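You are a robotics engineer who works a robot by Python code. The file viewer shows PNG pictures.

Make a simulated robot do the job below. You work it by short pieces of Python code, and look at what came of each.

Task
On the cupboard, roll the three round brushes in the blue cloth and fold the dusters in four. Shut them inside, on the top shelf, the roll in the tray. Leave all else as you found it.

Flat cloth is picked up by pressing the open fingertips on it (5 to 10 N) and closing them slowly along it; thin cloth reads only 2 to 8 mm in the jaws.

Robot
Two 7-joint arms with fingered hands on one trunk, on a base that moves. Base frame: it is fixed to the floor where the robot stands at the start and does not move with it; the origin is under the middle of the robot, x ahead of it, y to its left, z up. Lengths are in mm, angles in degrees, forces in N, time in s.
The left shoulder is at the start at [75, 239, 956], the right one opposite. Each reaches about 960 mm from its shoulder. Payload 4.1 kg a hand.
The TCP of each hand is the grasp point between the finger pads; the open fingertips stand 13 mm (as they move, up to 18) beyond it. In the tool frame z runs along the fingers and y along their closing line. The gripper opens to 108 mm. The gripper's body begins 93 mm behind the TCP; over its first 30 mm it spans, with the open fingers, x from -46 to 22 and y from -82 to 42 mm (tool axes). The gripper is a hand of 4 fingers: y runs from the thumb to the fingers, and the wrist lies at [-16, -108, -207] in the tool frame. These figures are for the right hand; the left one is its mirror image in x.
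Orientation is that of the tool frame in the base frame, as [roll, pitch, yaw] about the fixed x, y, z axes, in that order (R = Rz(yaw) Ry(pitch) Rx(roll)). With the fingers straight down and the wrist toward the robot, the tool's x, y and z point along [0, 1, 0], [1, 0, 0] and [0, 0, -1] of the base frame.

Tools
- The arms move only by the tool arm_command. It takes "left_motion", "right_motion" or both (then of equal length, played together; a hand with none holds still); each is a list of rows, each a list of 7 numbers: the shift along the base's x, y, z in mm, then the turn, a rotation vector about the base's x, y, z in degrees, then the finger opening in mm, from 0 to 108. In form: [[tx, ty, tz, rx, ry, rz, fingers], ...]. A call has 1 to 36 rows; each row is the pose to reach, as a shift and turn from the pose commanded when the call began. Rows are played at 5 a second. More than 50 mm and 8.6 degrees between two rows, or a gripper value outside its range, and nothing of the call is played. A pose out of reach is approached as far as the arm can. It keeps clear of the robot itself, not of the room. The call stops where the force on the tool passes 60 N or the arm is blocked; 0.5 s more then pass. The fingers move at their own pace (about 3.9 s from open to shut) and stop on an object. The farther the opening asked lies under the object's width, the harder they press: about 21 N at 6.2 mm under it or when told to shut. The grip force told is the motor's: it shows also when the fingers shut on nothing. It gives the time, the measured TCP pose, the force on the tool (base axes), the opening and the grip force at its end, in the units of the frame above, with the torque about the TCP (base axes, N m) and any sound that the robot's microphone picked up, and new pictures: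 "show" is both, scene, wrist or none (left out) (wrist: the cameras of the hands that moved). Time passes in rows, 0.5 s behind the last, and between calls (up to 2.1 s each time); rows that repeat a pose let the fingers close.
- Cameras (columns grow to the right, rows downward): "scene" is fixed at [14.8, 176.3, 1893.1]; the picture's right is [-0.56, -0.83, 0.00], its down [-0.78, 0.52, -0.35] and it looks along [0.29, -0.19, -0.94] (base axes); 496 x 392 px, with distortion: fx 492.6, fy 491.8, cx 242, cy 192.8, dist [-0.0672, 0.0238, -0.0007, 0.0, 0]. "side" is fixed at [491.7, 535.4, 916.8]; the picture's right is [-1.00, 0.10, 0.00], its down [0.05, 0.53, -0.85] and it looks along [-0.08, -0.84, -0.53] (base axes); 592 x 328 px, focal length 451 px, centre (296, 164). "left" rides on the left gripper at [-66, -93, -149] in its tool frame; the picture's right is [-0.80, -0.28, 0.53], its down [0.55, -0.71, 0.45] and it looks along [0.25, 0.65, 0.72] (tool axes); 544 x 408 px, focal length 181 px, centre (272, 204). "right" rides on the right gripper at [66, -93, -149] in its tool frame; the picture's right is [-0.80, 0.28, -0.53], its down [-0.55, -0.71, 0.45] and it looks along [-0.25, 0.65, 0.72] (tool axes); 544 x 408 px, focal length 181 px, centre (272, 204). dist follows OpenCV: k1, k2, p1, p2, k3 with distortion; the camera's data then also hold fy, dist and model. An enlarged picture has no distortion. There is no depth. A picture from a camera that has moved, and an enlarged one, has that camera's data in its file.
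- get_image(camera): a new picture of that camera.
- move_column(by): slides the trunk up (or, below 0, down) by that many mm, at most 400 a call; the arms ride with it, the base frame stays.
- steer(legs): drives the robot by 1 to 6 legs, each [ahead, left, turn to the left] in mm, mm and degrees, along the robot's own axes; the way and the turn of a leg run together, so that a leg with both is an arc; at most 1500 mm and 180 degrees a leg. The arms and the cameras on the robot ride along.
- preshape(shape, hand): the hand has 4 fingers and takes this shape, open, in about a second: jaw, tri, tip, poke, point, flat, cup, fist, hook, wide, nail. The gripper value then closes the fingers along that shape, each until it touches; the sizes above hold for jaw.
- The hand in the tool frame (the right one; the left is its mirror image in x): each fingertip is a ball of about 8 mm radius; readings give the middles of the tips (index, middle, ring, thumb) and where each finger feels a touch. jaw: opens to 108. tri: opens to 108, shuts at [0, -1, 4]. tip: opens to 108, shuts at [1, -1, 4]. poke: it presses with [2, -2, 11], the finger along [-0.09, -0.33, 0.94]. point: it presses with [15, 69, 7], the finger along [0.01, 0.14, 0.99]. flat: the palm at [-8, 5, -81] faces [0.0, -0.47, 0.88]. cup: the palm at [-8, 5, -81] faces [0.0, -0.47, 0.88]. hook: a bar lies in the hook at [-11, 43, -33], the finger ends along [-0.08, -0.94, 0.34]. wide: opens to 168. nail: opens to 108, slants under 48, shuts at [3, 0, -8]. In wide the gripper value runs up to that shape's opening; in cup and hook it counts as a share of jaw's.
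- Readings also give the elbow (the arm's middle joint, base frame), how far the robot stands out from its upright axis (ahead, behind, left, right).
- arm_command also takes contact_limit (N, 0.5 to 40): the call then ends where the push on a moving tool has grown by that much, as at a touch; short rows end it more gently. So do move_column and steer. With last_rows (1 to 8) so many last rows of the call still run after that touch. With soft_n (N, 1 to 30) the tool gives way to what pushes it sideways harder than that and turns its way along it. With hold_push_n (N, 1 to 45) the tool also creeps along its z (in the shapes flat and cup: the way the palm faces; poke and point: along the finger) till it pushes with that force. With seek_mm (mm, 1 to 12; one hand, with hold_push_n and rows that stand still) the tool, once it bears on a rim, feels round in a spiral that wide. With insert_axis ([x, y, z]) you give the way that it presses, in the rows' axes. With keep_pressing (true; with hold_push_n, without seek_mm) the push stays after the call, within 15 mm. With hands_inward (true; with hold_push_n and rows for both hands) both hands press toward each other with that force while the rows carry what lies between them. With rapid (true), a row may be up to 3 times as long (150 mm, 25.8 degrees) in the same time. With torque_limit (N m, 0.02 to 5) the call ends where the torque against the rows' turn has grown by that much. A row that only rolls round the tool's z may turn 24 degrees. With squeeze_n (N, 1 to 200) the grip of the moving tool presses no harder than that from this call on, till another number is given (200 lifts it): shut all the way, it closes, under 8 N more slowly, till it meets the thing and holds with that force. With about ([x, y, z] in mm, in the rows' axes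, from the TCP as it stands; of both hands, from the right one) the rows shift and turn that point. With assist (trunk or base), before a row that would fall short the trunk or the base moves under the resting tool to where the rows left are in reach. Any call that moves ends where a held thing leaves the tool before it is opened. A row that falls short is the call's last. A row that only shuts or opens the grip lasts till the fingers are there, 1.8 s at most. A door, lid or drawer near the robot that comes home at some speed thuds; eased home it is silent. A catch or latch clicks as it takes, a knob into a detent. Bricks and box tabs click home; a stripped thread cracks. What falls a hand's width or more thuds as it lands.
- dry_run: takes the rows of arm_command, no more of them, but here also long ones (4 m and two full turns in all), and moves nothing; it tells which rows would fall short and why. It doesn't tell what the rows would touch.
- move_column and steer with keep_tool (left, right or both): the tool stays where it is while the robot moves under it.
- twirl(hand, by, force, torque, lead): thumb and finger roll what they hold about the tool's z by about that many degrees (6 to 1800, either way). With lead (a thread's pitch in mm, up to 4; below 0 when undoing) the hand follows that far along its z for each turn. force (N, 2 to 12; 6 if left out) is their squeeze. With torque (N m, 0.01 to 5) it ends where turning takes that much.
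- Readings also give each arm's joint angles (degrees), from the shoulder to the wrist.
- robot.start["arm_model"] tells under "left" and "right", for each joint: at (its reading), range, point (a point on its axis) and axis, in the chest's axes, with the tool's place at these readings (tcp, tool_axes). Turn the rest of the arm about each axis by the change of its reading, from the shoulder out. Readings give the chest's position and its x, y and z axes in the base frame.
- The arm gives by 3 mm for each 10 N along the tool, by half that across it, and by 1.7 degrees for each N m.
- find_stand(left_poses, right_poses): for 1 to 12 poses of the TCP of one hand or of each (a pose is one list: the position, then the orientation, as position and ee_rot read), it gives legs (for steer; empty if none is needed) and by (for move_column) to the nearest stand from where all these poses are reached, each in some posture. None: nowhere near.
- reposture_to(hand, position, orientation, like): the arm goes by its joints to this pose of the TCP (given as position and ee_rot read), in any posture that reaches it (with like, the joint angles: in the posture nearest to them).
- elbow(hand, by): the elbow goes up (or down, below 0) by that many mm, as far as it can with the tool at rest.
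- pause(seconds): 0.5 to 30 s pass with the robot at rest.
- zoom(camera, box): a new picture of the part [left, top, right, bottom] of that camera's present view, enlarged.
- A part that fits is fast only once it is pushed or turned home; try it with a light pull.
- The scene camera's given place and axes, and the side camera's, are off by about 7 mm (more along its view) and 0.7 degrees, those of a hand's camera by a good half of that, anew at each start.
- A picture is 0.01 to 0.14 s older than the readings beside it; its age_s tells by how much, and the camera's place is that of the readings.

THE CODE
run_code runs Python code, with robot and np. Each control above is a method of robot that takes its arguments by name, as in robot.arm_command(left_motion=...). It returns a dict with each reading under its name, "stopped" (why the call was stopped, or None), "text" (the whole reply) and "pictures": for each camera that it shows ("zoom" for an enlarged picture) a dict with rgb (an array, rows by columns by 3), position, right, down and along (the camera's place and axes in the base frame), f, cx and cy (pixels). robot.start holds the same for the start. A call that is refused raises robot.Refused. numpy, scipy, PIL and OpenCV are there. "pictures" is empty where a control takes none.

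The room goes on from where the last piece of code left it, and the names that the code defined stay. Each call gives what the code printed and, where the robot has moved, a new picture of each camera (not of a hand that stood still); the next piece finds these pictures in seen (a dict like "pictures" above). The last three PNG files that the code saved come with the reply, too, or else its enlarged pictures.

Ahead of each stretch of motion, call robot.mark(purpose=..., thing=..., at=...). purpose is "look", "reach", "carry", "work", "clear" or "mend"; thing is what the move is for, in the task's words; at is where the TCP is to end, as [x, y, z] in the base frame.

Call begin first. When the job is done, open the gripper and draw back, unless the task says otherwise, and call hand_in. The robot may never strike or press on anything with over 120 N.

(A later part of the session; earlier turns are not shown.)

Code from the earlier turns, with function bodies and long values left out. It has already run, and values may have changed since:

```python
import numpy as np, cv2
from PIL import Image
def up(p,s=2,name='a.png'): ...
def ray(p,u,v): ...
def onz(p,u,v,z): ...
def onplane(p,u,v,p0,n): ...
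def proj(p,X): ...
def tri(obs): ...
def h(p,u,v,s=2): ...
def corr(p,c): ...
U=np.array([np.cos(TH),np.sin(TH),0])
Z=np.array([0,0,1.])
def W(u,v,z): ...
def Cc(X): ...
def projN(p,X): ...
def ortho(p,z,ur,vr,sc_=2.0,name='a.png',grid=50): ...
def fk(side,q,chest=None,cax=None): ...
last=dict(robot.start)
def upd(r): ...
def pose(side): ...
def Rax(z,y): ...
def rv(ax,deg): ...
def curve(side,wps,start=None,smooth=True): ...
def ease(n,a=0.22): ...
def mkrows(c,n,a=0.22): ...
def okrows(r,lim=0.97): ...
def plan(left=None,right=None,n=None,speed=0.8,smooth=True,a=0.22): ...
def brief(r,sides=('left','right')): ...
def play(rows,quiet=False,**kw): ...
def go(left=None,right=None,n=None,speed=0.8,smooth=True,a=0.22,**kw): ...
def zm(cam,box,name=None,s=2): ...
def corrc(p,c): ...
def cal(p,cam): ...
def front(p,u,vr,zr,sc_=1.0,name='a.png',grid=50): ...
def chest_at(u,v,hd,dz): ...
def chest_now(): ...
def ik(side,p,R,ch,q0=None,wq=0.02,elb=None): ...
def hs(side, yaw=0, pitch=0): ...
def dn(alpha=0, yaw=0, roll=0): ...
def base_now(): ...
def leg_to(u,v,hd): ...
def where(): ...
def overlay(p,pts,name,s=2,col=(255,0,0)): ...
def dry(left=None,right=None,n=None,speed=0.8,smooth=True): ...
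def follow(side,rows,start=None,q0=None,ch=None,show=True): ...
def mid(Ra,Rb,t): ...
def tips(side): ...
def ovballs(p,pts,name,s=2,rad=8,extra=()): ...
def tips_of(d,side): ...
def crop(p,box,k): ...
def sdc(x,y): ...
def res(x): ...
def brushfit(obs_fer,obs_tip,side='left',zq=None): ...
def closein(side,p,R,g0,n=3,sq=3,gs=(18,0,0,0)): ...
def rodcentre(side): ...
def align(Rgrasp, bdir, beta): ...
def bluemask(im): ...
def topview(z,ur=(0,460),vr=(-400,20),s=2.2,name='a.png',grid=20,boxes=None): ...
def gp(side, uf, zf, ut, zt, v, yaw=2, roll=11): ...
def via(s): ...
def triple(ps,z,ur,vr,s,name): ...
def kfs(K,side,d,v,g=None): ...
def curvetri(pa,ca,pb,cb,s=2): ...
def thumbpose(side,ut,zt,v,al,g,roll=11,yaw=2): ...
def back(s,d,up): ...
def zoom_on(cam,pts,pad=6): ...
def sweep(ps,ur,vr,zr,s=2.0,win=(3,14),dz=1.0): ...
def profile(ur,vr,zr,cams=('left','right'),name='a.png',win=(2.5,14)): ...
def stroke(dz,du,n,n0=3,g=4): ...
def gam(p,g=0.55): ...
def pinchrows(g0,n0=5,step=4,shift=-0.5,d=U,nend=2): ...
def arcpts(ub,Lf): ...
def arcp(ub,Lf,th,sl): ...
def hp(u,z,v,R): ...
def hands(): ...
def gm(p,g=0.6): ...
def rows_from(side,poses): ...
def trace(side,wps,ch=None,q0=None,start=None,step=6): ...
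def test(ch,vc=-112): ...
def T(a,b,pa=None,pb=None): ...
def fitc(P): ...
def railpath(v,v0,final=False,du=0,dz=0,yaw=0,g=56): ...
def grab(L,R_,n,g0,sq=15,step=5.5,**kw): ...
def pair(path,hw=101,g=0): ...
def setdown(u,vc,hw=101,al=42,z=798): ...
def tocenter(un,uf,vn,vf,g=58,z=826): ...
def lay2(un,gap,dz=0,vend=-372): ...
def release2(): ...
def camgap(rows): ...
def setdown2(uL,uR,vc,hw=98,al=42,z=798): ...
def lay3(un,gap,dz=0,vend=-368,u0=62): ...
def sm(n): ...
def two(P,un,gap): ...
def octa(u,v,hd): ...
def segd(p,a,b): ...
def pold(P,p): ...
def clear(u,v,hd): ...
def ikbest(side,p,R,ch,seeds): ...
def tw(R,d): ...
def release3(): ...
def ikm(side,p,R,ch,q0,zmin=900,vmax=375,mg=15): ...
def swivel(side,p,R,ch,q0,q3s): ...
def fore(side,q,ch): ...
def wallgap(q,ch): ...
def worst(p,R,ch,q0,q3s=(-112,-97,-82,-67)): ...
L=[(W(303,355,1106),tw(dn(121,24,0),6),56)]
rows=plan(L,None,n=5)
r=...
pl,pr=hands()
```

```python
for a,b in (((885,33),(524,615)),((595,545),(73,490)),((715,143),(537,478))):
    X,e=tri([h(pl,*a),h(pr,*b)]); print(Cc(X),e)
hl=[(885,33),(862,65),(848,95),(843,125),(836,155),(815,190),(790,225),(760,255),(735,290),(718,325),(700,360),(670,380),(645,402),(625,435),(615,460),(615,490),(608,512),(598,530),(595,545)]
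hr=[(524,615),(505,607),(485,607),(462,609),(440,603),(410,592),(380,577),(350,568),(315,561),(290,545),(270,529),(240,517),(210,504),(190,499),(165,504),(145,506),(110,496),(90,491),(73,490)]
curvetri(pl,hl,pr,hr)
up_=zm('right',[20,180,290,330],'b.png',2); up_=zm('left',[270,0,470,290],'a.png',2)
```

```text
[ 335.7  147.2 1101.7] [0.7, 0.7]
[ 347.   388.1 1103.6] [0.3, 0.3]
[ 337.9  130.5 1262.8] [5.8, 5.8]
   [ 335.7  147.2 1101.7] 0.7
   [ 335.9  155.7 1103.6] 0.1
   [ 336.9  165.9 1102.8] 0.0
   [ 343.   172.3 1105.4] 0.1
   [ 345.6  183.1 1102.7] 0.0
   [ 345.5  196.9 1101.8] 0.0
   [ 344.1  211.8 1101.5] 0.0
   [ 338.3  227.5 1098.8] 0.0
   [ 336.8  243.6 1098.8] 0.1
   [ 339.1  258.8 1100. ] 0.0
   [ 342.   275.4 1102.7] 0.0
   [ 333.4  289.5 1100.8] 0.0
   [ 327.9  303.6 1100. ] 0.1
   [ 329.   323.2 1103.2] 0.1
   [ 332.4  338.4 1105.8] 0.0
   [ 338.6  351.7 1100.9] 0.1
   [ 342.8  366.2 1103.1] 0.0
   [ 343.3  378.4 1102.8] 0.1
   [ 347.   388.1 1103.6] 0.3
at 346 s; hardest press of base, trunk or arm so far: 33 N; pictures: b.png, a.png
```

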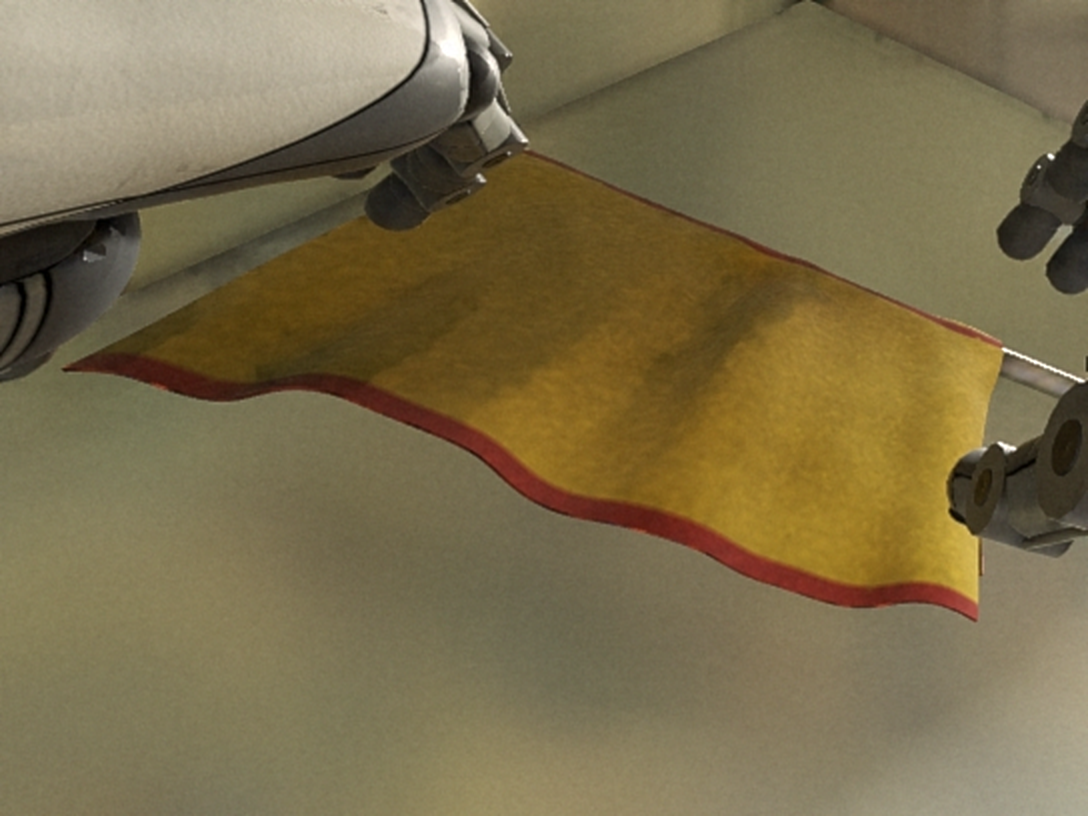

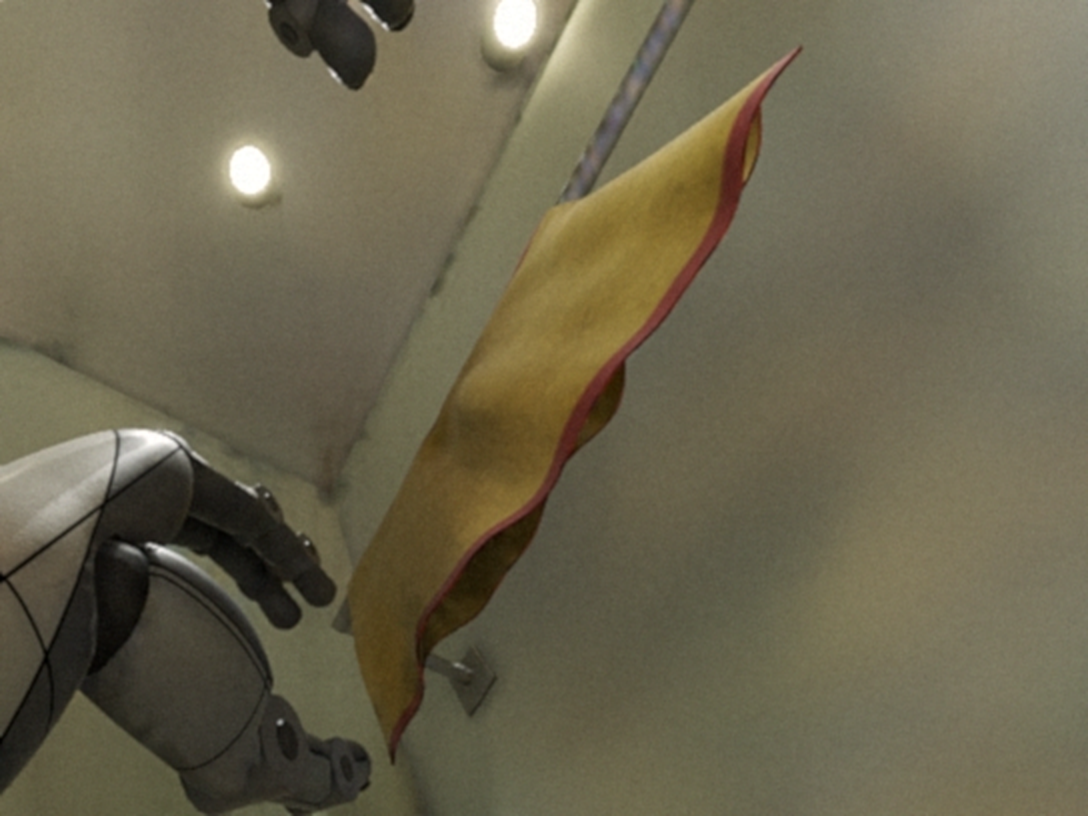

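```python
L=[(W(312,363,1109),tw(dn(122,23,0),6),56),(W(342,363,1122),tw(dn(124,22,0),6),56)]
R_=[(W(305,173,1108),dn(123,11,0),56),(W(341,171,1122),dn(124,11,0),56)]
rows=plan(L,R_,n=7); print(camgap(rows)); ok=dry(L,R_,7)
for o in follow('left',rows['left'],show=False): print(o[0].round(),wallgap(o[0],chest_now()))
o=follow('right',rows['right'])
if ok:
    r=grab(L,R_,7,56)
    a=zm('left',[200,130,400,330]); b=zm('right',[170,150,370,350])
    Image.fromarray(np.hstack([a['rgb'],b['rgb']])).resize((1632,612),Image.BICUBIC).save('b.png')
```

```text
[42. 44. 46. 48. 47. 42. 40.]
7 rows: every row is in reach
[ 63.  38. -87.  43. -81. -98. 157.] (83, 157)
[ 63.  36. -87.  40. -81. -98. 159.] (91, 155)
[ 64.  35. -87.  37. -81. -97. 161.] (99, 154)
[ 64.  33. -87.  33. -81. -97. 163.] (107, 153)
[ 65.  32. -87.  30. -81. -97. 165.] (116, 152)
[ 65.  30. -87.  26. -81. -97. 167.] (125, 151)
[ 65.  29. -87.  25. -81. -96. 168.] (130, 150)
   [  57.    2.  -60.   45. -110.  -92.  123.] 0.0 0.0 [  66. -176.  978.] [142. 139. 904.]
   [  61.    1.  -59.   33. -109.  -93.  133.] 0.0 0.0 [  71. -158.  999.] [194. 135. 904.]
   [  66.   -1.  -57.   20. -109.  -94.  142.] 0.0 0.0 [  71. -133. 1026.] [235. 134. 917.]
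   [  66.   -1.  -57.   20. -109.  -94.  142.] 0.0 0.0 [  71. -133. 1026.] [235. 134. 917.]
t 353.2 stopped None
left C [ 341.   363.5 1121.9] rot [55.7, -5.0, 95.4] F [-3.2, -0.2, 0.8] w 4.0 gf 14.7 q [65.4, 29.9, -86.8, 25.9, -81.2, -96.6, 167.0] elb [ -76.3  308.1 1062. ]
right C [ 341.9  171.5 1120.2] rot [55.9, 0.1, 81.3] F [0.6, 3.5, -2.0] w 4.3 gf 14.8 q [65.6, -1.4, -57.0, 19.8, -108.5, -94.4, 142.0] elb [  67.2 -135.5 1028. ]
  | left_mean force: [-3.54, -0.45, 0.5]
  | right_mean force: [0.85, 4.24, -2.46]
  | left joints allow a turn about the tool's z of: [240.0, 0.0]
  | right joints allow a turn about the tool's z of: [0.0, -90.0]
  | hardest press of base, trunk or arm so far: 33 N
  | stops so far: 3
at 353 s; hardest press of base, trunk or arm so far: 33 N; pictures: scene, right, left, side, b.png
```

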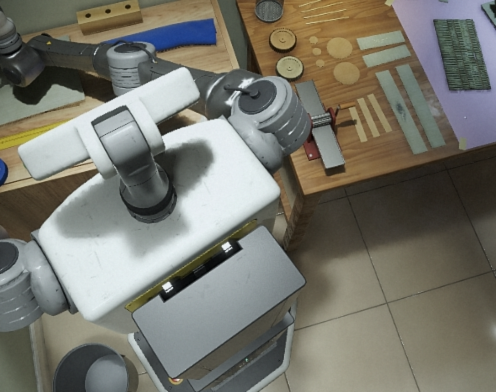

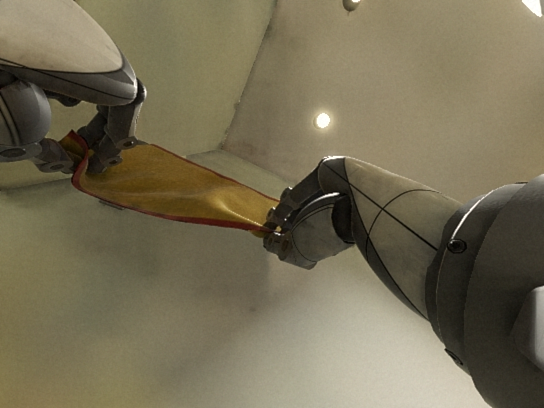

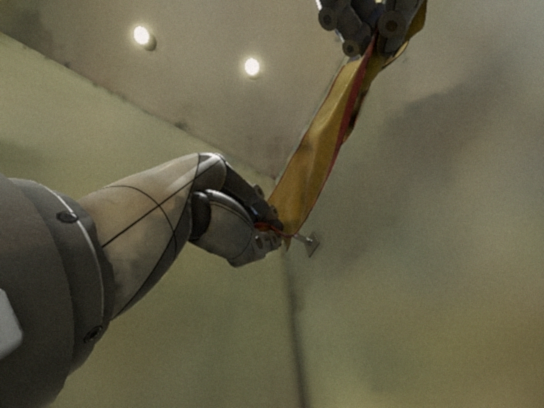

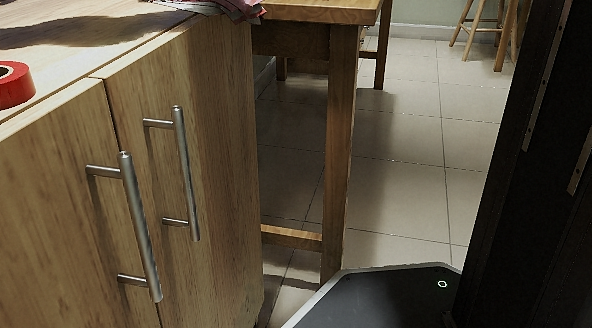

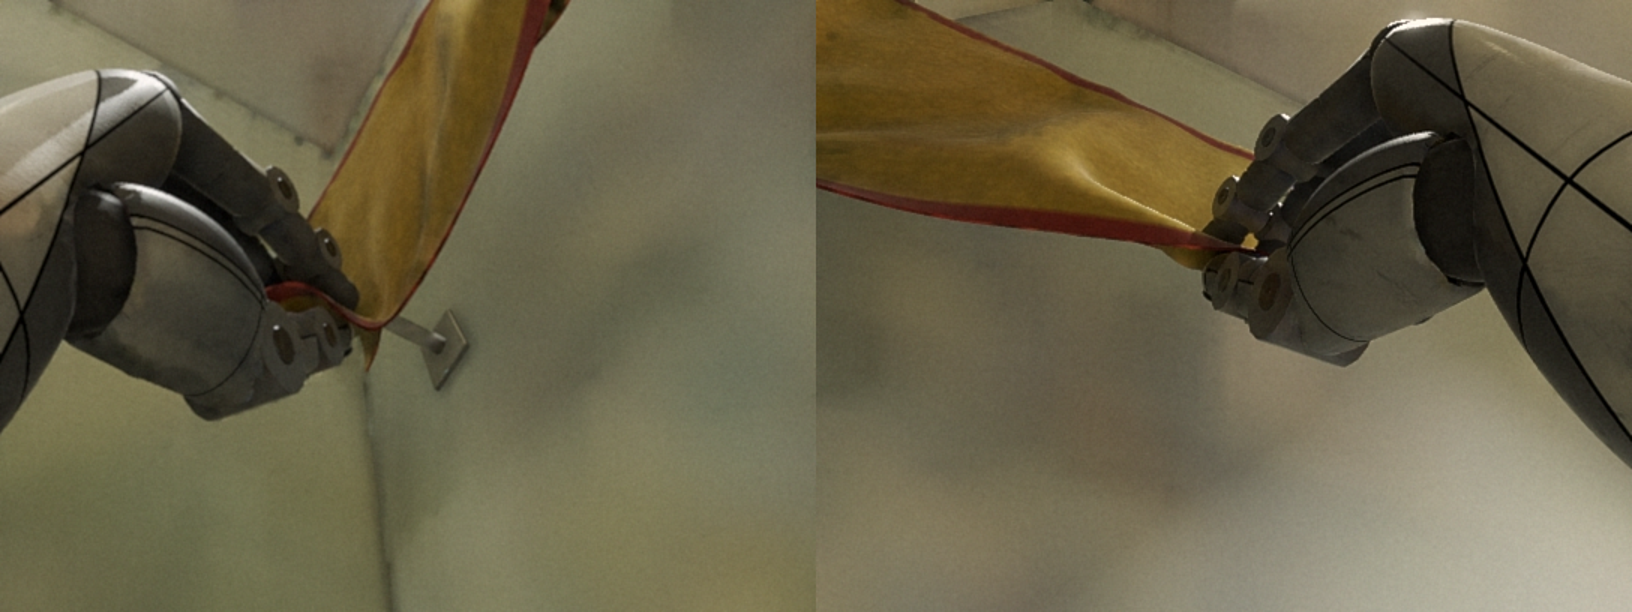

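```python
a=zm('right',[30,105,150,200],'a.png',2); b=zm('left',[235,195,315,265],'b.png',2); c=zm('left',[325,0,445,90],'c.png',2)
def yp(path,hw=96):
    L=[(W(u,v+hw,z),tw(dn(a,yl,0),t),0) for u,v,z,a,yl,t,yr in path]; R_=[(W(u,v-hw,z),dn(a,yr,0),0) for u,v,z,a,yl,t,yr in path]
    return L,R_
P=[(295,232,1114,118,20,5,11),(235,160,1115,110,16,4,10),(175,80,1124,102,13,2,9),(125,0,1136,95,11,0,8)]
L,R_=yp(P); rows=plan(L,R_,n=16); print(camgap(rows)); dry(L,R_,16)
for o in follow('left',rows['left'],show=False): print(o[0].round(),wallgap(o[0],chest_now()),o[3].round())
o=follow('right',rows['right'])
for w in L: print(worst(w[0],w[1],chest_now(),last['left_joint angles']))
```

```text
[39. 38. 36. 34. 33. 32. 31. 30. 29. 28. 27. 26. 25. 24. 23. 23.]
16 rows: every row is in reach
[ 65.  33. -87.  32. -81. -97. 164.] (111, 156) [ -83.  327. 1063.]
[ 64.  37. -87.  43. -82. -96. 159.] (90, 167) [ -99.  349. 1069.]
[ 63.  41. -88.  54. -81. -96. 154.] (70, 184) [-118.  371. 1076.]
[ 63.  45. -88.  63. -81. -95. 149.] (56, 202) [-133.  387. 1083.]
[ 62.  47. -88.  71. -81. -95. 145.] (48, 221) [-145.  398. 1088.]
[ 62.  49. -89.  78. -81. -94. 141.] (44, 241) [-154.  405. 1091.]
[ 62.  50. -89.  85. -80. -94. 137.] (41, 261) [-161.  411. 1094.]
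[ 61.  51. -89.  91. -80. -94. 134.] (41, 281) [-167.  415. 1095.]
[ 61.  52. -90.  97. -79. -94. 130.] (43, 302) [-170.  417. 1095.]
[ 61.  52. -90. 102. -78. -94. 126.] (46, 322) [-172.  418. 1095.]
[ 61.  52. -90. 107. -77. -94. 122.] (52, 342) [-171.  417. 1092.]
[ 60.  51. -90. 111. -76. -94. 118.] (61, 363) [-168.  414. 1088.]
[ 60.  49. -91. 116. -75. -95. 113.] (72, 385) [-162.  408. 1082.]
[ 60.  48. -91. 119. -74. -96. 109.] (83, 403) [-156.  401. 1076.]
[ 60.  46. -91. 121. -74. -96. 107.] (93, 416) [-150.  395. 1072.]
[ 60.  45. -91. 122. -73. -97. 105.] (98, 422) [-147.  392. 1069.]
   [  63.    1.  -58.   28. -108.  -93.  138.] 0.0 0.0 [  78. -154. 1014.] [225. 128. 915.]
   [  53.   12.  -59.   61. -105.  -85.  119.] 0.0 0.0 [  88. -241.  965.] [152.  83. 925.]
   [  44.   19.  -60.   84. -101.  -81.  104.] 0.0 0.0 [  76. -311.  932.] [ 83.  21. 942.]
   [ 37.  24. -60. 103. -97. -80.  92.] 0.0 0.0 [  54. -365.  909.] [ 19. -40. 966.]
   [ 30.  29. -60. 120. -93. -80.  81.] 0.0 0.0 [  28. -412.  893.] [ -38. -102.  993.]
   [ 26.  31. -60. 129. -92. -80.  75.] 0.0 0.0 [  12. -437.  886.] [ -68. -139. 1010.]
   [ 26.  31. -60. 129. -92. -80.  75.] 0.0 0.0 [  12. -437.  886.] [ -68. -139. 1010.]
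([(77, 58, -107, 155, 0), (67, 57, -100, 152, 0), (65, 56, -93, 151, 0), (70, 56, -85, 151, 0)], 190)
([(55, 85, -107, 141, 0), (44, 85, -98, 138, 0), (41, 84, -89, 136, 0), (48, 84, -79, 136, 0)], 261)
([(67, 107, -109, 127, 0), (54, 107, -98, 123, 0), (53, 106, -87, 120, 0), (64, 106, -76, 119, 0)], 342)
([(114, 122, -114, 113, 0), (99, 122, -101, 107, 0), (101, 121, -89, 103, 0), (121, 121, -74, 99, 0)], 422)
at 354 s; hardest press of base, trunk or arm so far: 33 N; pictures: scene, side, a.png, b.png, c.png
```

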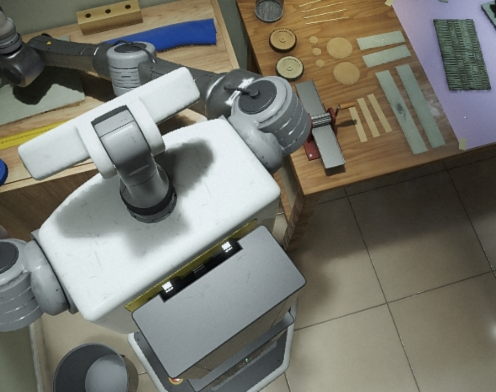

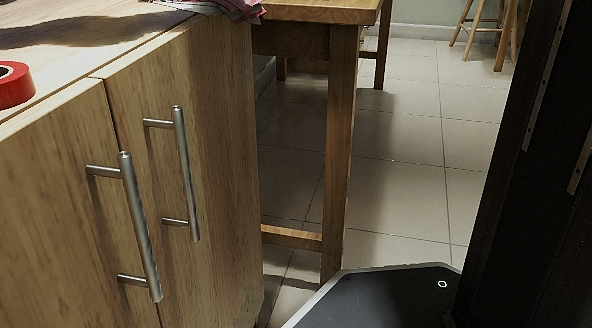

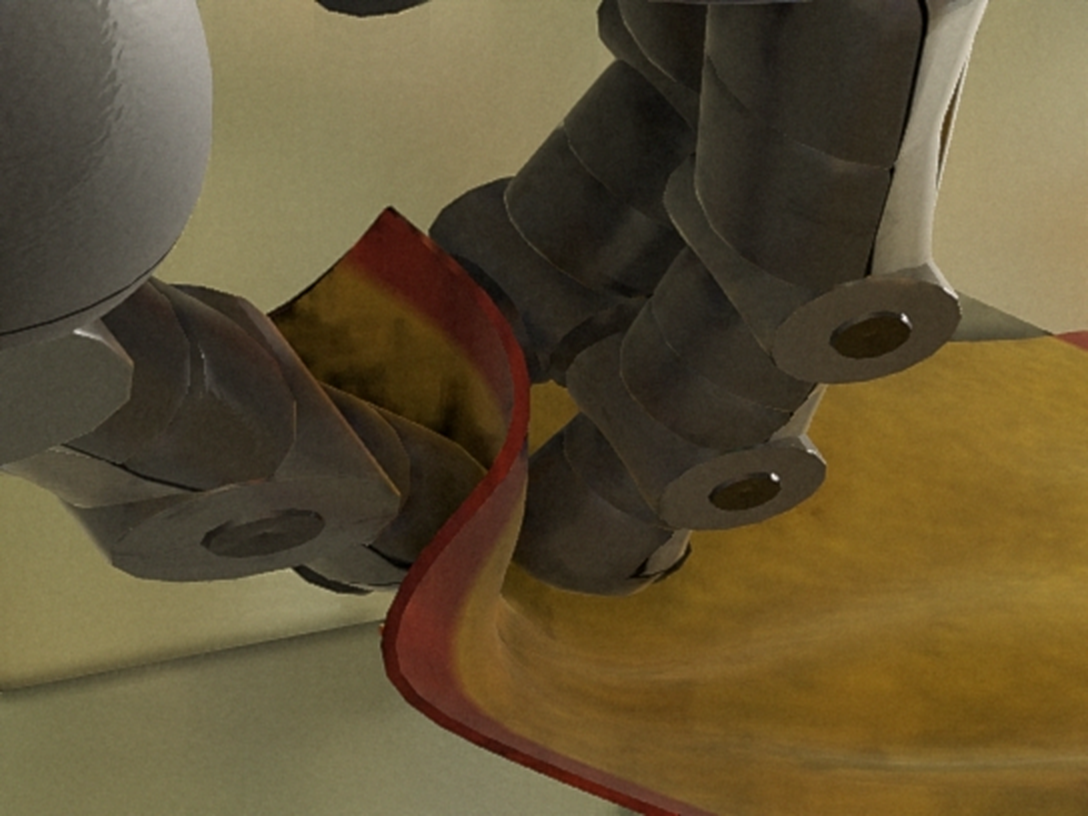

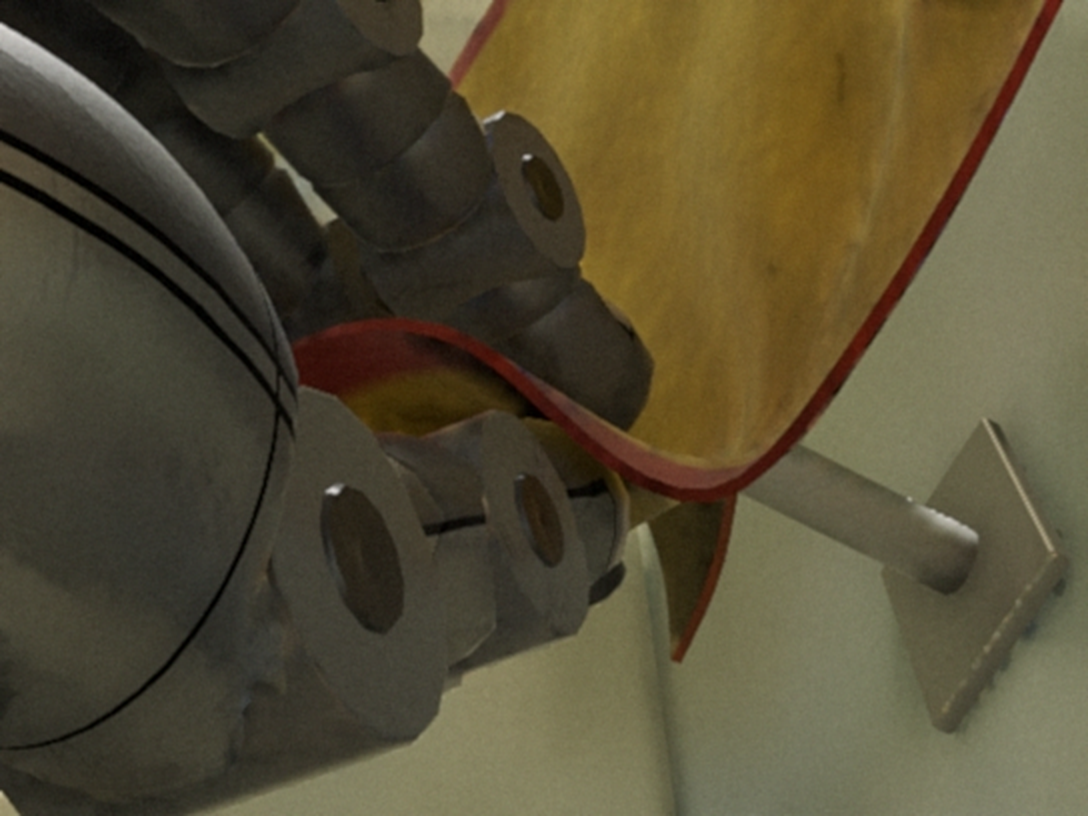

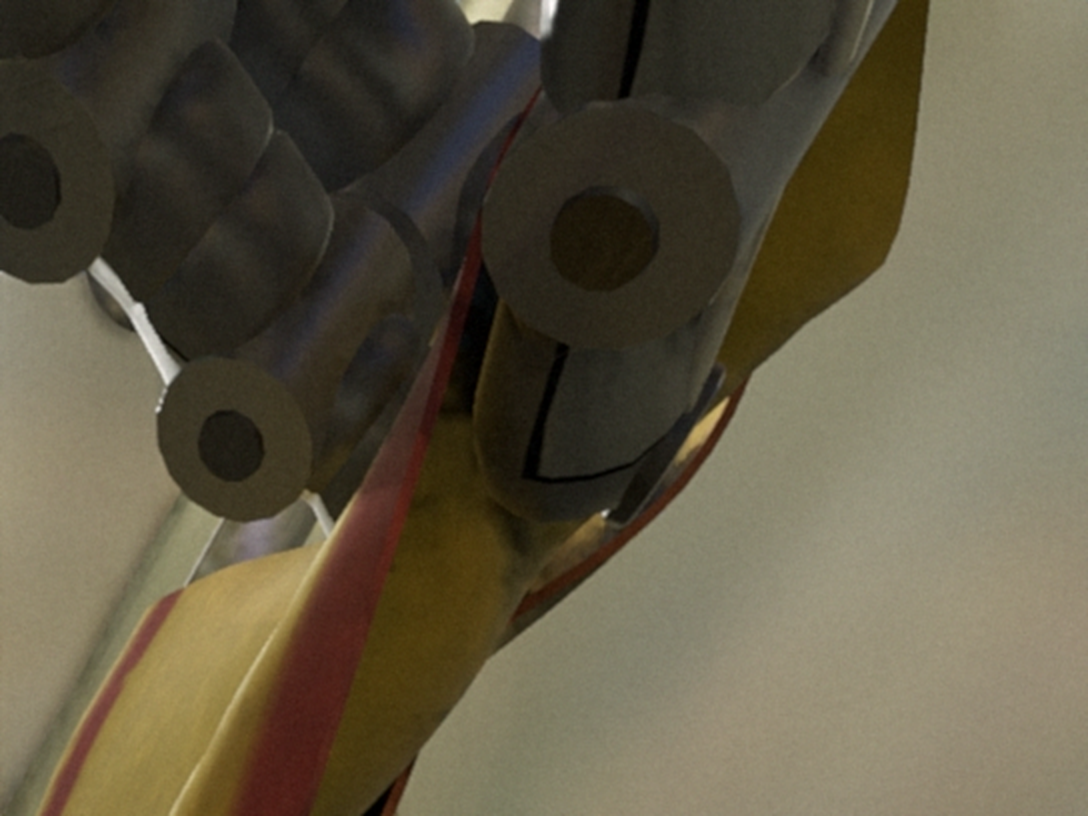

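```python
print([clear(-367-d*np.cos(np.radians(20)),-150-d*np.sin(np.radians(20)),20) for d in (0,40,80,120)],[clear(-480,-191,hd) for hd in (15,10,5,0)])
robot.mark(purpose='carry',thing='yellow duster, off the rail to the cupboard top',at=W(20,-102,1098).tolist())
r=upd(robot.steer(legs=[[-120,0,0]])); brief(r); where()
P=[(195,198,1119,117,19,5,10),(160,152,1125,107,17,3,12),(128,112,1136,98,20,0,18)]
L,R_=yp(P); rows=plan(L,R_,n=10); print(camgap(rows)); dry(L,R_,10)
for o in follow('left',rows['left'],show=False): print(o[0].round(),wallgap(o[0],chest_now()),o[3].round())
o=follow('right',rows['right'])
for w in L: print(worst(w[0],w[1],chest_now(),last['left_joint angles']))
```

```text
[(57, 56, 131), (94, 56, 131), (132, 56, 131), (170, 56, 135)] [(175, 70, 129), (182, 81, 130), (191, 88, 133), (203, 92, 132)]
t 355.4 stopped None
left C [ 228.3  322.1 1121.3] rot [55.8, -5.0, 95.3] F [-3.8, -0.7, 0.0] w 4.0 gf 15.4 q [65.4, 29.8, -86.8, 25.7, -81.2, -96.6, 167.1] elb [-189.8  266.  1062. ]
right C [ 229.2  130.4 1119.9] rot [56.0, 0.1, 81.3] F [2.2, 3.1, -1.0] w 4.3 gf 15.5 q [65.7, -1.4, -57.0, 19.7, -108.5, -94.4, 142.0] elb [ -46.5 -176.7 1028. ]
  | hardest press of base, trunk or arm so far: 33 N
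  | stops so far: 3
base C [-480.1 -191.7 1183.3] hd 20.0 [95.8, 136.9, -0.0]
[39. 38. 36. 38. 39. 40. 41. 41. 41. 41.]
10 rows: every row is in reach
[ 65.  33. -87.  33. -81. -96. 164.] (151, 197) [-196.  287. 1064.]
[ 64.  38. -87.  44. -81. -95. 159.] (127, 209) [-215.  312. 1073.]
[ 64.  42. -88.  54. -81. -94. 155.] (109, 223) [-231.  332. 1082.]
[ 64.  45. -88.  63. -80. -92. 151.] (96, 239) [-245.  347. 1089.]
[ 64.  47. -88.  71. -78. -91. 147.] (88, 256) [-256.  358. 1096.]
[ 63.  50. -88.  78. -77. -89. 143.] (82, 273) [-265.  366. 1101.]
[ 63.  51. -87.  84. -74. -88. 139.] (80, 293) [-272.  372. 1104.]
[ 63.  52. -87.  90. -71. -88. 134.] (80, 314) [-277.  376. 1106.]
[ 63.  52. -86.  95. -69. -88. 129.] (82, 331) [-280.  378. 1107.]
[ 63.  53. -86.  97. -67. -89. 127.] (83, 338) [-281.  378. 1107.]
   [  63.    2.  -58.   29. -108.  -92.  137.] 0.0 0.0 [ -34. -196. 1013.] [111.  87. 917.]
   [  53.   12.  -58.   62. -103.  -82.  118.] 0.0 0.0 [ -24. -282.  967.] [ 40.  43. 938.]
   [ 46.  19. -57.  85. -95. -75. 105.] 0.0 0.0 [ -30. -346.  941.] [-16. -16. 972.]
   [ 42.  23. -57.  98. -87. -70.  99.] 0.0 0.0 [ -36. -382.  931.] [ -48.  -58. 1000.]
   [ 42.  23. -57.  98. -87. -70.  99.] 0.0 0.0 [ -36. -382.  931.] [ -48.  -58. 1000.]
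([(120, 55, -104, 158, 0), (111, 54, -97, 155, 0), (108, 54, -91, 154, 0), (113, 54, -84, 154, 0)], 223)
([(95, 80, -102, 147, 0), (84, 79, -93, 144, 0), (81, 78, -85, 141, 0), (87, 78, -76, 141, 0)], 276)
([(96, 98, -103, 136, 0), (85, 97, -95, 130, 0), (83, 96, -85, 126, 0), (93, 96, -75, 123, 0)], 338)
at 355 s; hardest press of base, trunk or arm so far: 33 N; pictures: scene, right, left, side
```

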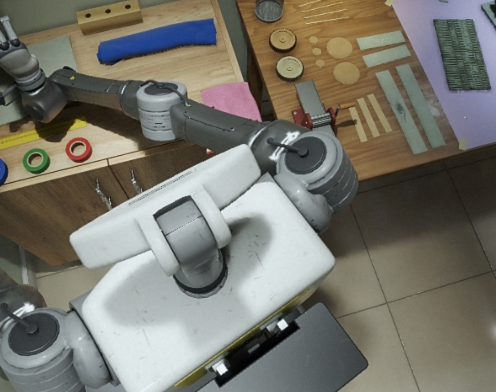

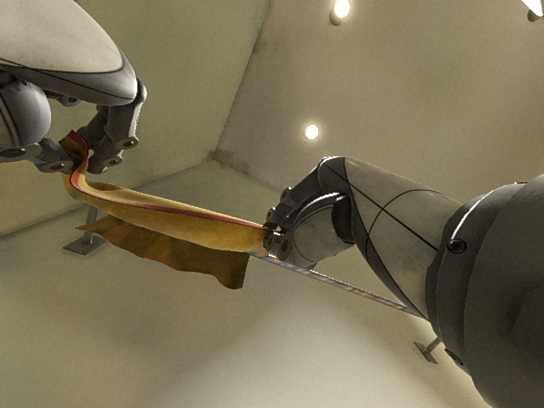

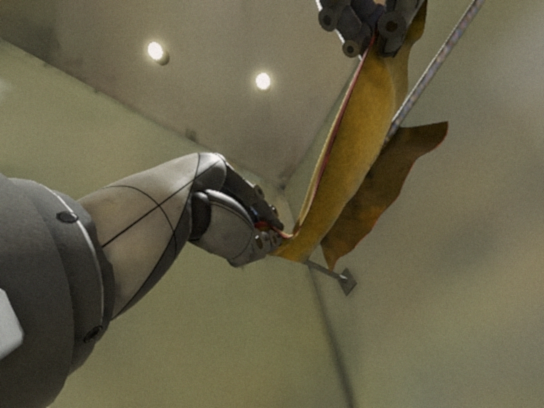

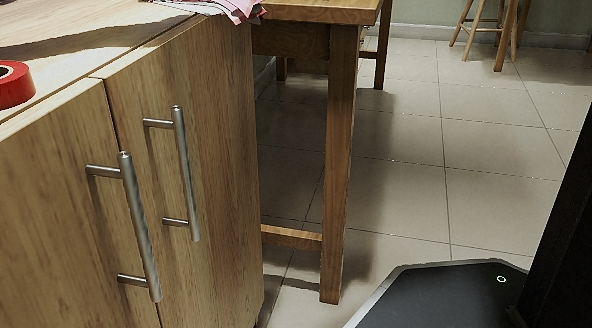

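```python
def lp(u,v,z,al,line,yl,yr,t=0,hw=96):
    d=np.array([-np.sin(np.radians(line)),np.cos(np.radians(line))])*hw
    return (W(u+d[0],v+d[1],z),tw(dn(al,yl,0),t),0),(W(u-d[0],v-d[1],z),dn(al,yr,0),0)
Q=[lp(195,200,1120,117,2,20,11,5),lp(158,155,1127,107,7,19,14,3),lp(122,108,1138,97,15,20,18,0)]
L=[q[0] for q in Q]; R_=[q[1] for q in Q]
rows=plan(L,R_,n=11); print(camgap(rows)); ok=dry(L,R_,11)
gaps=[wallgap(o[0],chest_now())[0] for o in follow('left',rows['left'],show=False)]; print(gaps)
print(worst(L[-1][0],L[-1][1],chest_now(),last['left_joint angles']))
if ok and min(gaps)>62:
    r=play(rows); print(wallgap(last['left_joint angles'],chest_now()))
```

```text
[38. 36. 33. 30. 27. 25. 23. 21. 21. 20. 20.]
11 rows: every row is in reach
[151, 126, 107, 94, 85, 79, 75, 74, 74, 75, 76]
([(89, 105, -105, 132, 0), (78, 104, -96, 126, 0), (77, 103, -87, 122, 0), (87, 103, -77, 119, 0)], 346)
t 359.6 stopped None
left C [  96.7  199.6 1138.8] rot [82.8, -0.1, 90.0] F [-3.2, -0.5, -1.3] w 4.0 gf 14.8 q [60.6, 55.1, -85.3, 103.9, -68.3, -89.5, 123.6] elb [-303.2  385.5 1108. ]
right C [ 145.2   10.3 1140.5] rot [82.9, 0.0, 88.1] F [2.7, 4.5, -2.4] w 4.0 gf 15.0 q [41.9, 23.8, -54.3, 97.4, -86.2, -68.0, 99.5] elb [ -38.6 -389.7  934. ]
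  | left joints allow a turn about the tool's z of: [280.0, -50.0]
  | right joints allow a turn about the tool's z of: [50.0, -260.0]
  | hardest press of base, trunk or arm so far: 33 N
  | stops so far: 3
(77, 346)
at 360 s; hardest press of base, trunk or arm so far: 33 N; pictures: scene, right, left, side
```

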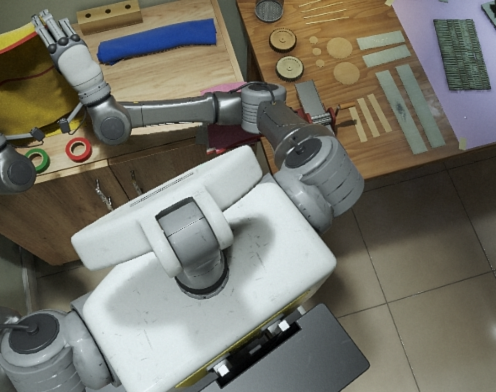

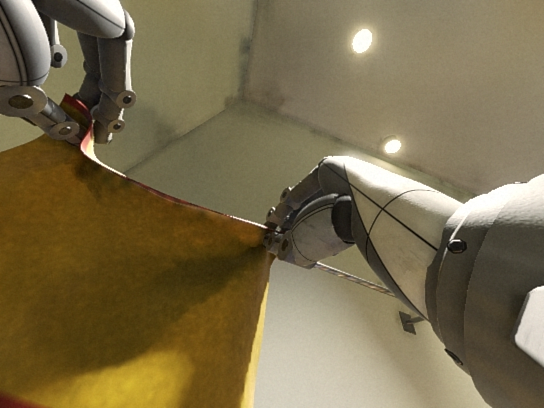

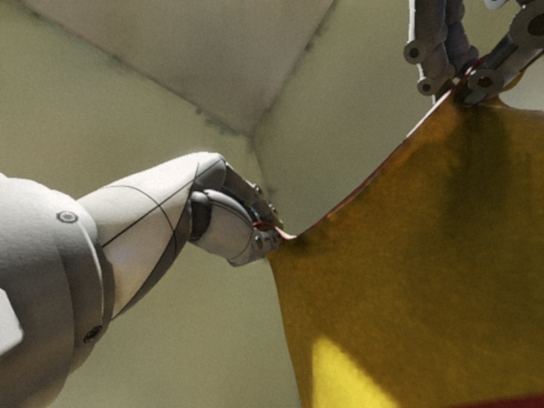

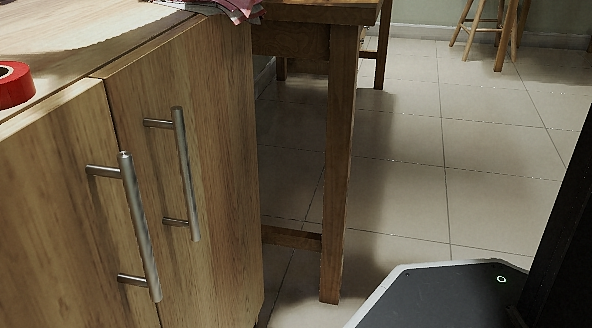

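```python
st=(-460,-172,0,285); ch=chest_at(*st); print(clear(*st[:3]))
vc=-102
lay1=[(20,vc,1098,85,0),(46,vc,1082,82,0),(110,vc,1034,72,0),(205,vc,966,58,0),(303,vc,899,46,0),(265,vc,884,45,0),(212,vc,859,43,0),(166,vc,838,42,0),(86,vc-8,798,42,0),(30,vc-8,834,42,0)]
L,R_=pair(lay1,96)
L2,R2=tocenter(85,200,-110,-110); L3,R3=lay3(-12,109,10)
for side,wp in (('left',L+L2+L3),('right',R_+R2+R3)):
    q=trace(side,wp,ch=ch,start=(wp[0][0]+U*150+Z*60,wp[0][1]),step=3)
```

```text
(183, 73, 132)
   l [  20.   -6. 1098.] [  44.   54.  -96.  129.  -81. -104.  103.] err 0 el [-152.  331. 1082.] wr [-196.   10. 1008.]
   l [  46.   -6. 1082.] [  45.   54.  -95.  127.  -76. -102.  107.] err 0 el [-149.  331. 1086.] wr [-174.   10. 1004.]
   l [ 110.   -6. 1034.] [ 46.  54. -93. 120. -63. -95. 114.] err 0 el [-141.  327. 1092.] wr [-120.   10.  995.]
   l [205.  -6. 966.] [ 50.  51. -91. 107. -46. -80. 120.] err 0 el [-118.  310. 1099.] wr [-28.  10. 984.]
   l [303.  -6. 899.] [ 55.  45. -90.  87. -33. -62. 123.] err 0 el [ -85.  269. 1099.] wr [ 79.  10. 965.]
   l [265.  -6. 884.] [ 52.  46. -91.  93. -34. -66. 122.] err 0 el [ -99.  281. 1090.] wr [ 42.  10. 954.]
   l [212.  -6. 859.] [ 48.  48. -93.  99. -36. -71. 121.] err 0 el [-118.  294. 1076.] wr [ -8.  10. 937.]
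   l [166.  -6. 838.] [ 44.  48. -95. 103. -39. -75. 121.] err 0 el [-136.  301. 1061.] wr [-53.  10. 919.]
   l [ 86. -14. 798.] [ 37.  46. -98. 106. -47. -83. 122.] err 0 el [-169.  301. 1024.] wr [-133.    2.  879.]
   l [ 30. -14. 834.] [  35.   49. -100.  117.  -50.  -90.  116.] err 0 el [-188.  317. 1025.] wr [-189.    2.  915.]
   l [ 60. -18. 872.] [  49.   63. -101.  127.  -31.  -62.  110.] err 0 el [-158.  362. 1137.] wr [-114.   55. 1011.]
   l [ 81. -65. 868.] [  76.   60. -116.  113.  -14.  -13.   95.] err 0 el [ -84.  319. 1246.] wr [  21.   62. 1055.]
   l [  85. -110.  842.] [  86.   45. -124.   96.  -15.   14.   87.] err 0 el [ -22.  225. 1268.] wr [  97.   -1. 1049.]
   l [  85. -110.  826.] [  84.   44. -124.   94.  -15.   15.   85.] err 0 el [ -21.  222. 1253.] wr [ 101.   -2. 1033.]
   l [  50. -135.  928.] [  99.   48. -128.  108.  -15.   12.   94.] err 0 el [ -29.  215. 1349.] wr [  66.  -27. 1135.]
   l [  -3. -162.  926.] [ 101.   45. -130.  116.  -16.    2.   98.] err 0 el [ -22.  193. 1358.] wr [  13.  -54. 1133.]
   l [ -12. -200.  912.] [ 103.   37. -131.  115.  -13.   -2.  101.] err 0 el [  -6.  141. 1359.] wr [   4.  -99. 1123.]
   l [ -12. -237.  889.] [ 105.   28. -132.  110.   -9.   -3.  103.] err 0 el [   4.   81. 1353.] wr [   4. -147. 1105.]
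   l [ -12. -295.  849.] [ 106.   13. -134.  100.   -3.   -1.  107.] err 0 el [   1.  -14. 1336.] wr [   4. -224. 1072.]
   l [ -12. -337.  823.] [ 108.    2. -137.   91.    3.    3.  110.] err 0 el [ -17.  -81. 1322.] wr [   4. -282. 1050.]
   l [ -12. -368.  810.] [ 108.   -3. -138.   85.    6.    6.  111.] err 0 el [ -30. -115. 1307.] wr [   4. -317. 1038.]
   r [  20. -198. 1098.] [ 22.  24. -68. 119. -91. -76.  84.] err 0 el [-230. -530.  911.] wr [-196. -214. 1008.]
   r [  46. -198. 1082.] [ 22.  24. -66. 117. -87. -75.  86.] err 0 el [-224. -530.  913.] wr [-174. -214. 1004.]
   r [ 110. -198. 1034.] [ 24.  23. -63. 110. -76. -72.  88.] err 0 el [-212. -524.  917.] wr [-120. -214.  995.]
   r [ 205. -198.  966.] [ 29.  21. -58.  97. -59. -65.  90.] err 0 el [-180. -505.  930.] wr [ -28. -214.  984.]
   r [ 303. -198.  899.] [ 37.  17. -56.  77. -45. -55.  92.] err 0 el [-134. -471.  955.] wr [  79. -214.  965.]
   r [ 265. -198.  884.] [ 33.  18. -57.  83. -46. -58.  90.] err 0 el [-157. -481.  939.] wr [  42. -214.  954.]
   r [ 212. -198.  859.] [ 27.  19. -59.  89. -48. -61.  89.] err 0 el [-191. -492.  919.] wr [  -8. -214.  936.]
   r [ 166. -198.  838.] [ 22.  19. -61.  93. -51. -64.  89.] err 0 el [-223. -501.  905.] wr [ -53. -214.  919.]
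   r [  86. -206.  798.] [ 14.  21. -66.  97. -60. -66.  93.] err 0 el [-281. -520.  888.] wr [-133. -222.  879.]
   r [  30. -206.  834.] [  9.  23. -68. 108. -62. -72.  87.] err 0 el [-314. -529.  883.] wr [-189. -222.  915.]
   r [ 100. -202.  876.] [ 26.  32. -64. 119. -19. -66.  68.] err 0 el [-203. -578.  947.] wr [ -74. -276. 1014.]
   r [ 170. -158.  870.] [ 60.  41. -80. 103.  44. -35.  32.] err 0 el [ -54. -579. 1119.] wr [ 110. -285. 1057.]
   r [ 200. -110.  842.] [ 70.  25. -77.  76.  95. -46. -33.] err 0 el [  -8. -466. 1142.] wr [ 212. -219. 1049.]
   r [ 200. -110.  826.] [ 69.  24. -77.  73.  97. -47. -38.] err 0 el [ -10. -458. 1132.] wr [ 216. -218. 1033.]
   r [ 159. -135.  928.] [ 74.  36. -76.  95.  94. -48. -23.] err 0 el [ -11. -527. 1194.] wr [ 175. -243. 1135.]
   r [ 106. -162.  926.] [ 72.  43. -78. 109.  87. -46. -14.] err 0 el [ -29. -573. 1195.] wr [ 122. -270. 1133.]
   r [  97. -200.  912.] [ 68.  49. -77. 112.  88. -43. -19.] err 0 el [ -51. -609. 1188.] wr [ 113. -315. 1115.]
   r [  97. -237.  889.] [ 63.  53. -76. 111.  93. -40. -28.] err 0 el [ -74. -638. 1175.] wr [ 113. -363. 1086.]
   r [  97. -295.  849.] [ 54.  57. -71. 107. 105. -40. -48.] err 0 el [-112. -671. 1148.] wr [ 113. -438. 1034.]
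   r [  97. -337.  823.] [ 47.  58. -64. 101. 115. -43. -63.] err 0 el [-139. -687. 1126.] wr [ 113. -492.  998.]
   r [  97. -368.  810.] [ 44.  59. -61.  97. 119. -46. -70.] err 0 el [-153. -695. 1118.] wr [ 113. -526.  982.]
at 360 s; hardest press of base, trunk or arm so far: 33 N; pictures: none, as the robot has not moved
```

```python
r=upd(robot.move_column(by=62)); print(r['stopped'])
r=upd(robot.steer(legs=[leg_to(-460,-172,0)])); brief(r); where()
ps=cal(zm('scene',[60,0,290,182]),'scene'); up(ps,2,'a.png')
```

```text
None
t 365.2 stopped None
left C [ 217.6   -0.5 1200.6] rot [82.8, -0.1, 70.1] F [-4.1, 1.4, -1.0] w 4.0 gf 14.9 q [60.8, 55.1, -85.6, 103.9, -68.3, -89.8, 123.8] elb [ -96.   309.5 1171. ]
right C [ 198.8 -195.5 1202.1] rot [82.8, 0.0, 68.2] F [5.1, 3.0, -3.0] w 4.0 gf 15.3 q [41.9, 23.8, -54.4, 97.3, -86.3, -68.1, 99.6] elb [-110.2 -509.2  996. ]
  | hardest press of base, trunk or arm so far: 33 N
  | stops so far: 3
base C [-459.8 -173.5 1245.9] hd 0.1 [126.5, 151.8, -19.8]
at 365 s; hardest press of base, trunk or arm so far: 33 N; pictures: scene, right, left, side, a.png
```

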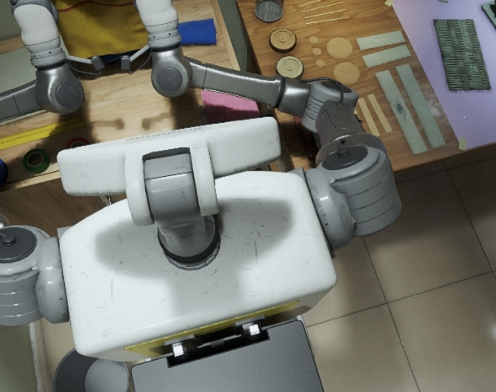

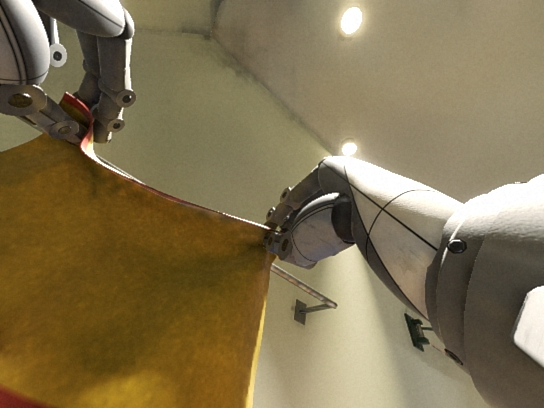

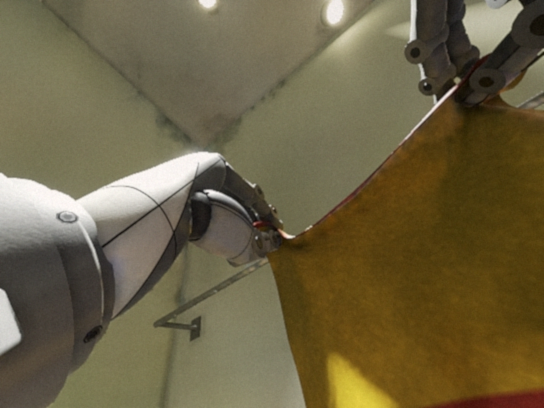

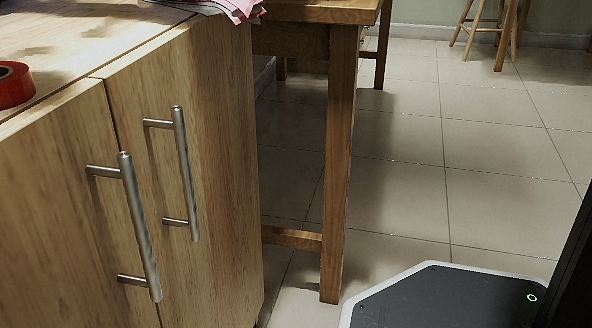

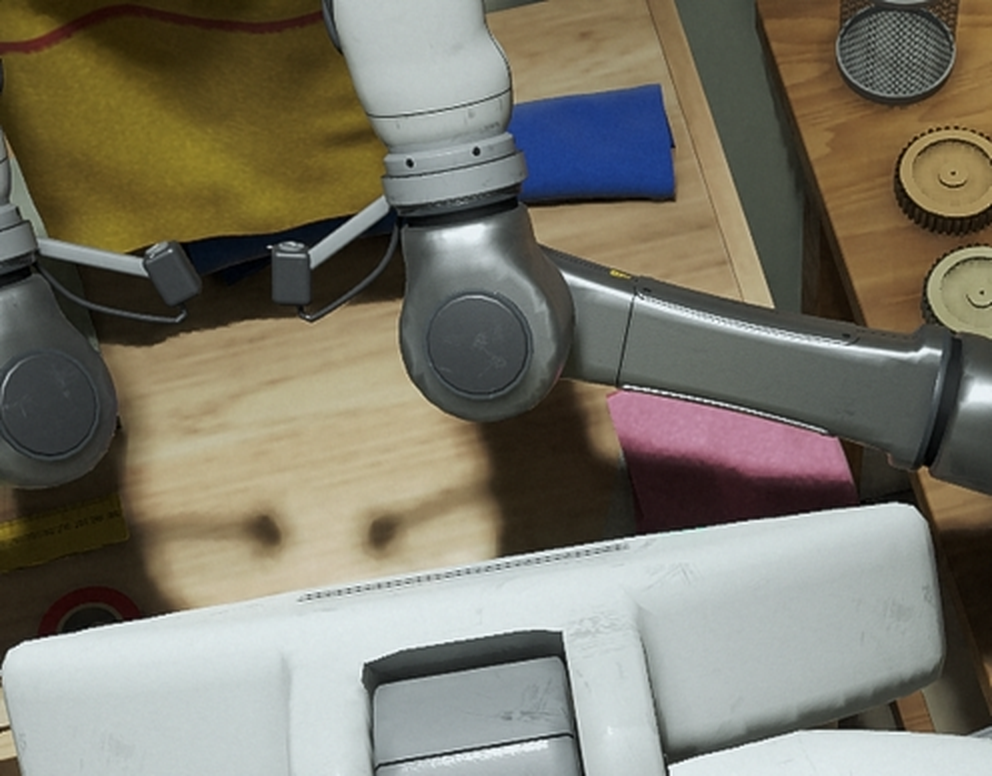

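```python
vc=-102
L,R_=pair([(110,vc,1165,92,0),(40,vc,1136,88,0),(14,vc,1120,87,0)],96)
rows=plan(L,R_,n=12); print(camgap(rows)); ok=dry(L,R_,12)
print([wallgap(o[0],chest_now())[0] for o in follow('left',rows['left'],show=False)]); o=follow('right',rows['right'])
if ok:
    r=play(rows)
    c=zm('side',[0,0,300,166],'c.png',2)
```

```text
[25. 25. 24. 24. 25. 25. 24. 24. 24. 24. 24. 24.]
12 rows: every row is in reach
[168, 166, 165, 164, 163, 164, 164, 165, 166, 168, 170, 171]
   [ 41.  24. -55.  98. -86. -68.  99.] 0.0 0.0 [-111. -511.  992.] [  -2. -206. 1067.]
   [ 36.  24. -57. 107. -86. -70.  93.] 0.0 0.0 [-142. -521.  968.] [ -60. -211. 1056.]
   [ 30.  24. -61. 114. -87. -72.  88.] 0.0 0.0 [-176. -526.  944.] [-121. -214. 1045.]
   [ 24.  23. -65. 120. -90. -74.  83.] 0.0 0.0 [-214. -526.  922.] [-180. -214. 1031.]
   [ 22.  23. -67. 121. -92. -75.  83.] 0.0 0.0 [-227. -527.  915.] [-198. -214. 1023.]
t 370.7 stopped None
left C [  14.    -5.6 1120.5] rot [93.1, -0.2, 70.1] F [-3.1, 0.8, 0.1] w 4.0 gf 15.1 q [38.7, 54.9, -88.2, 131.1, -83.5, -98.2, 100.7] elb [-179.6  337.7 1073. ]
right C [  13.8 -197.6 1120.5] rot [92.8, 0.0, 70.0] F [3.7, 2.2, -1.1] w 4.0 gf 15.3 q [22.0, 23.1, -67.1, 120.5, -92.6, -74.9, 83.0] elb [-230.6 -526.2  916. ]
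  | left joints allow a turn about the tool's z of: [80.0, -40.0]
  | right joints allow a turn about the tool's z of: [40.0, -80.0]
  | hardest press of base, trunk or arm so far: 33 N
  | stops so far: 3
at 371 s; hardest press of base, trunk or arm so far: 33 N; pictures: scene, right, left, side, c.png
```

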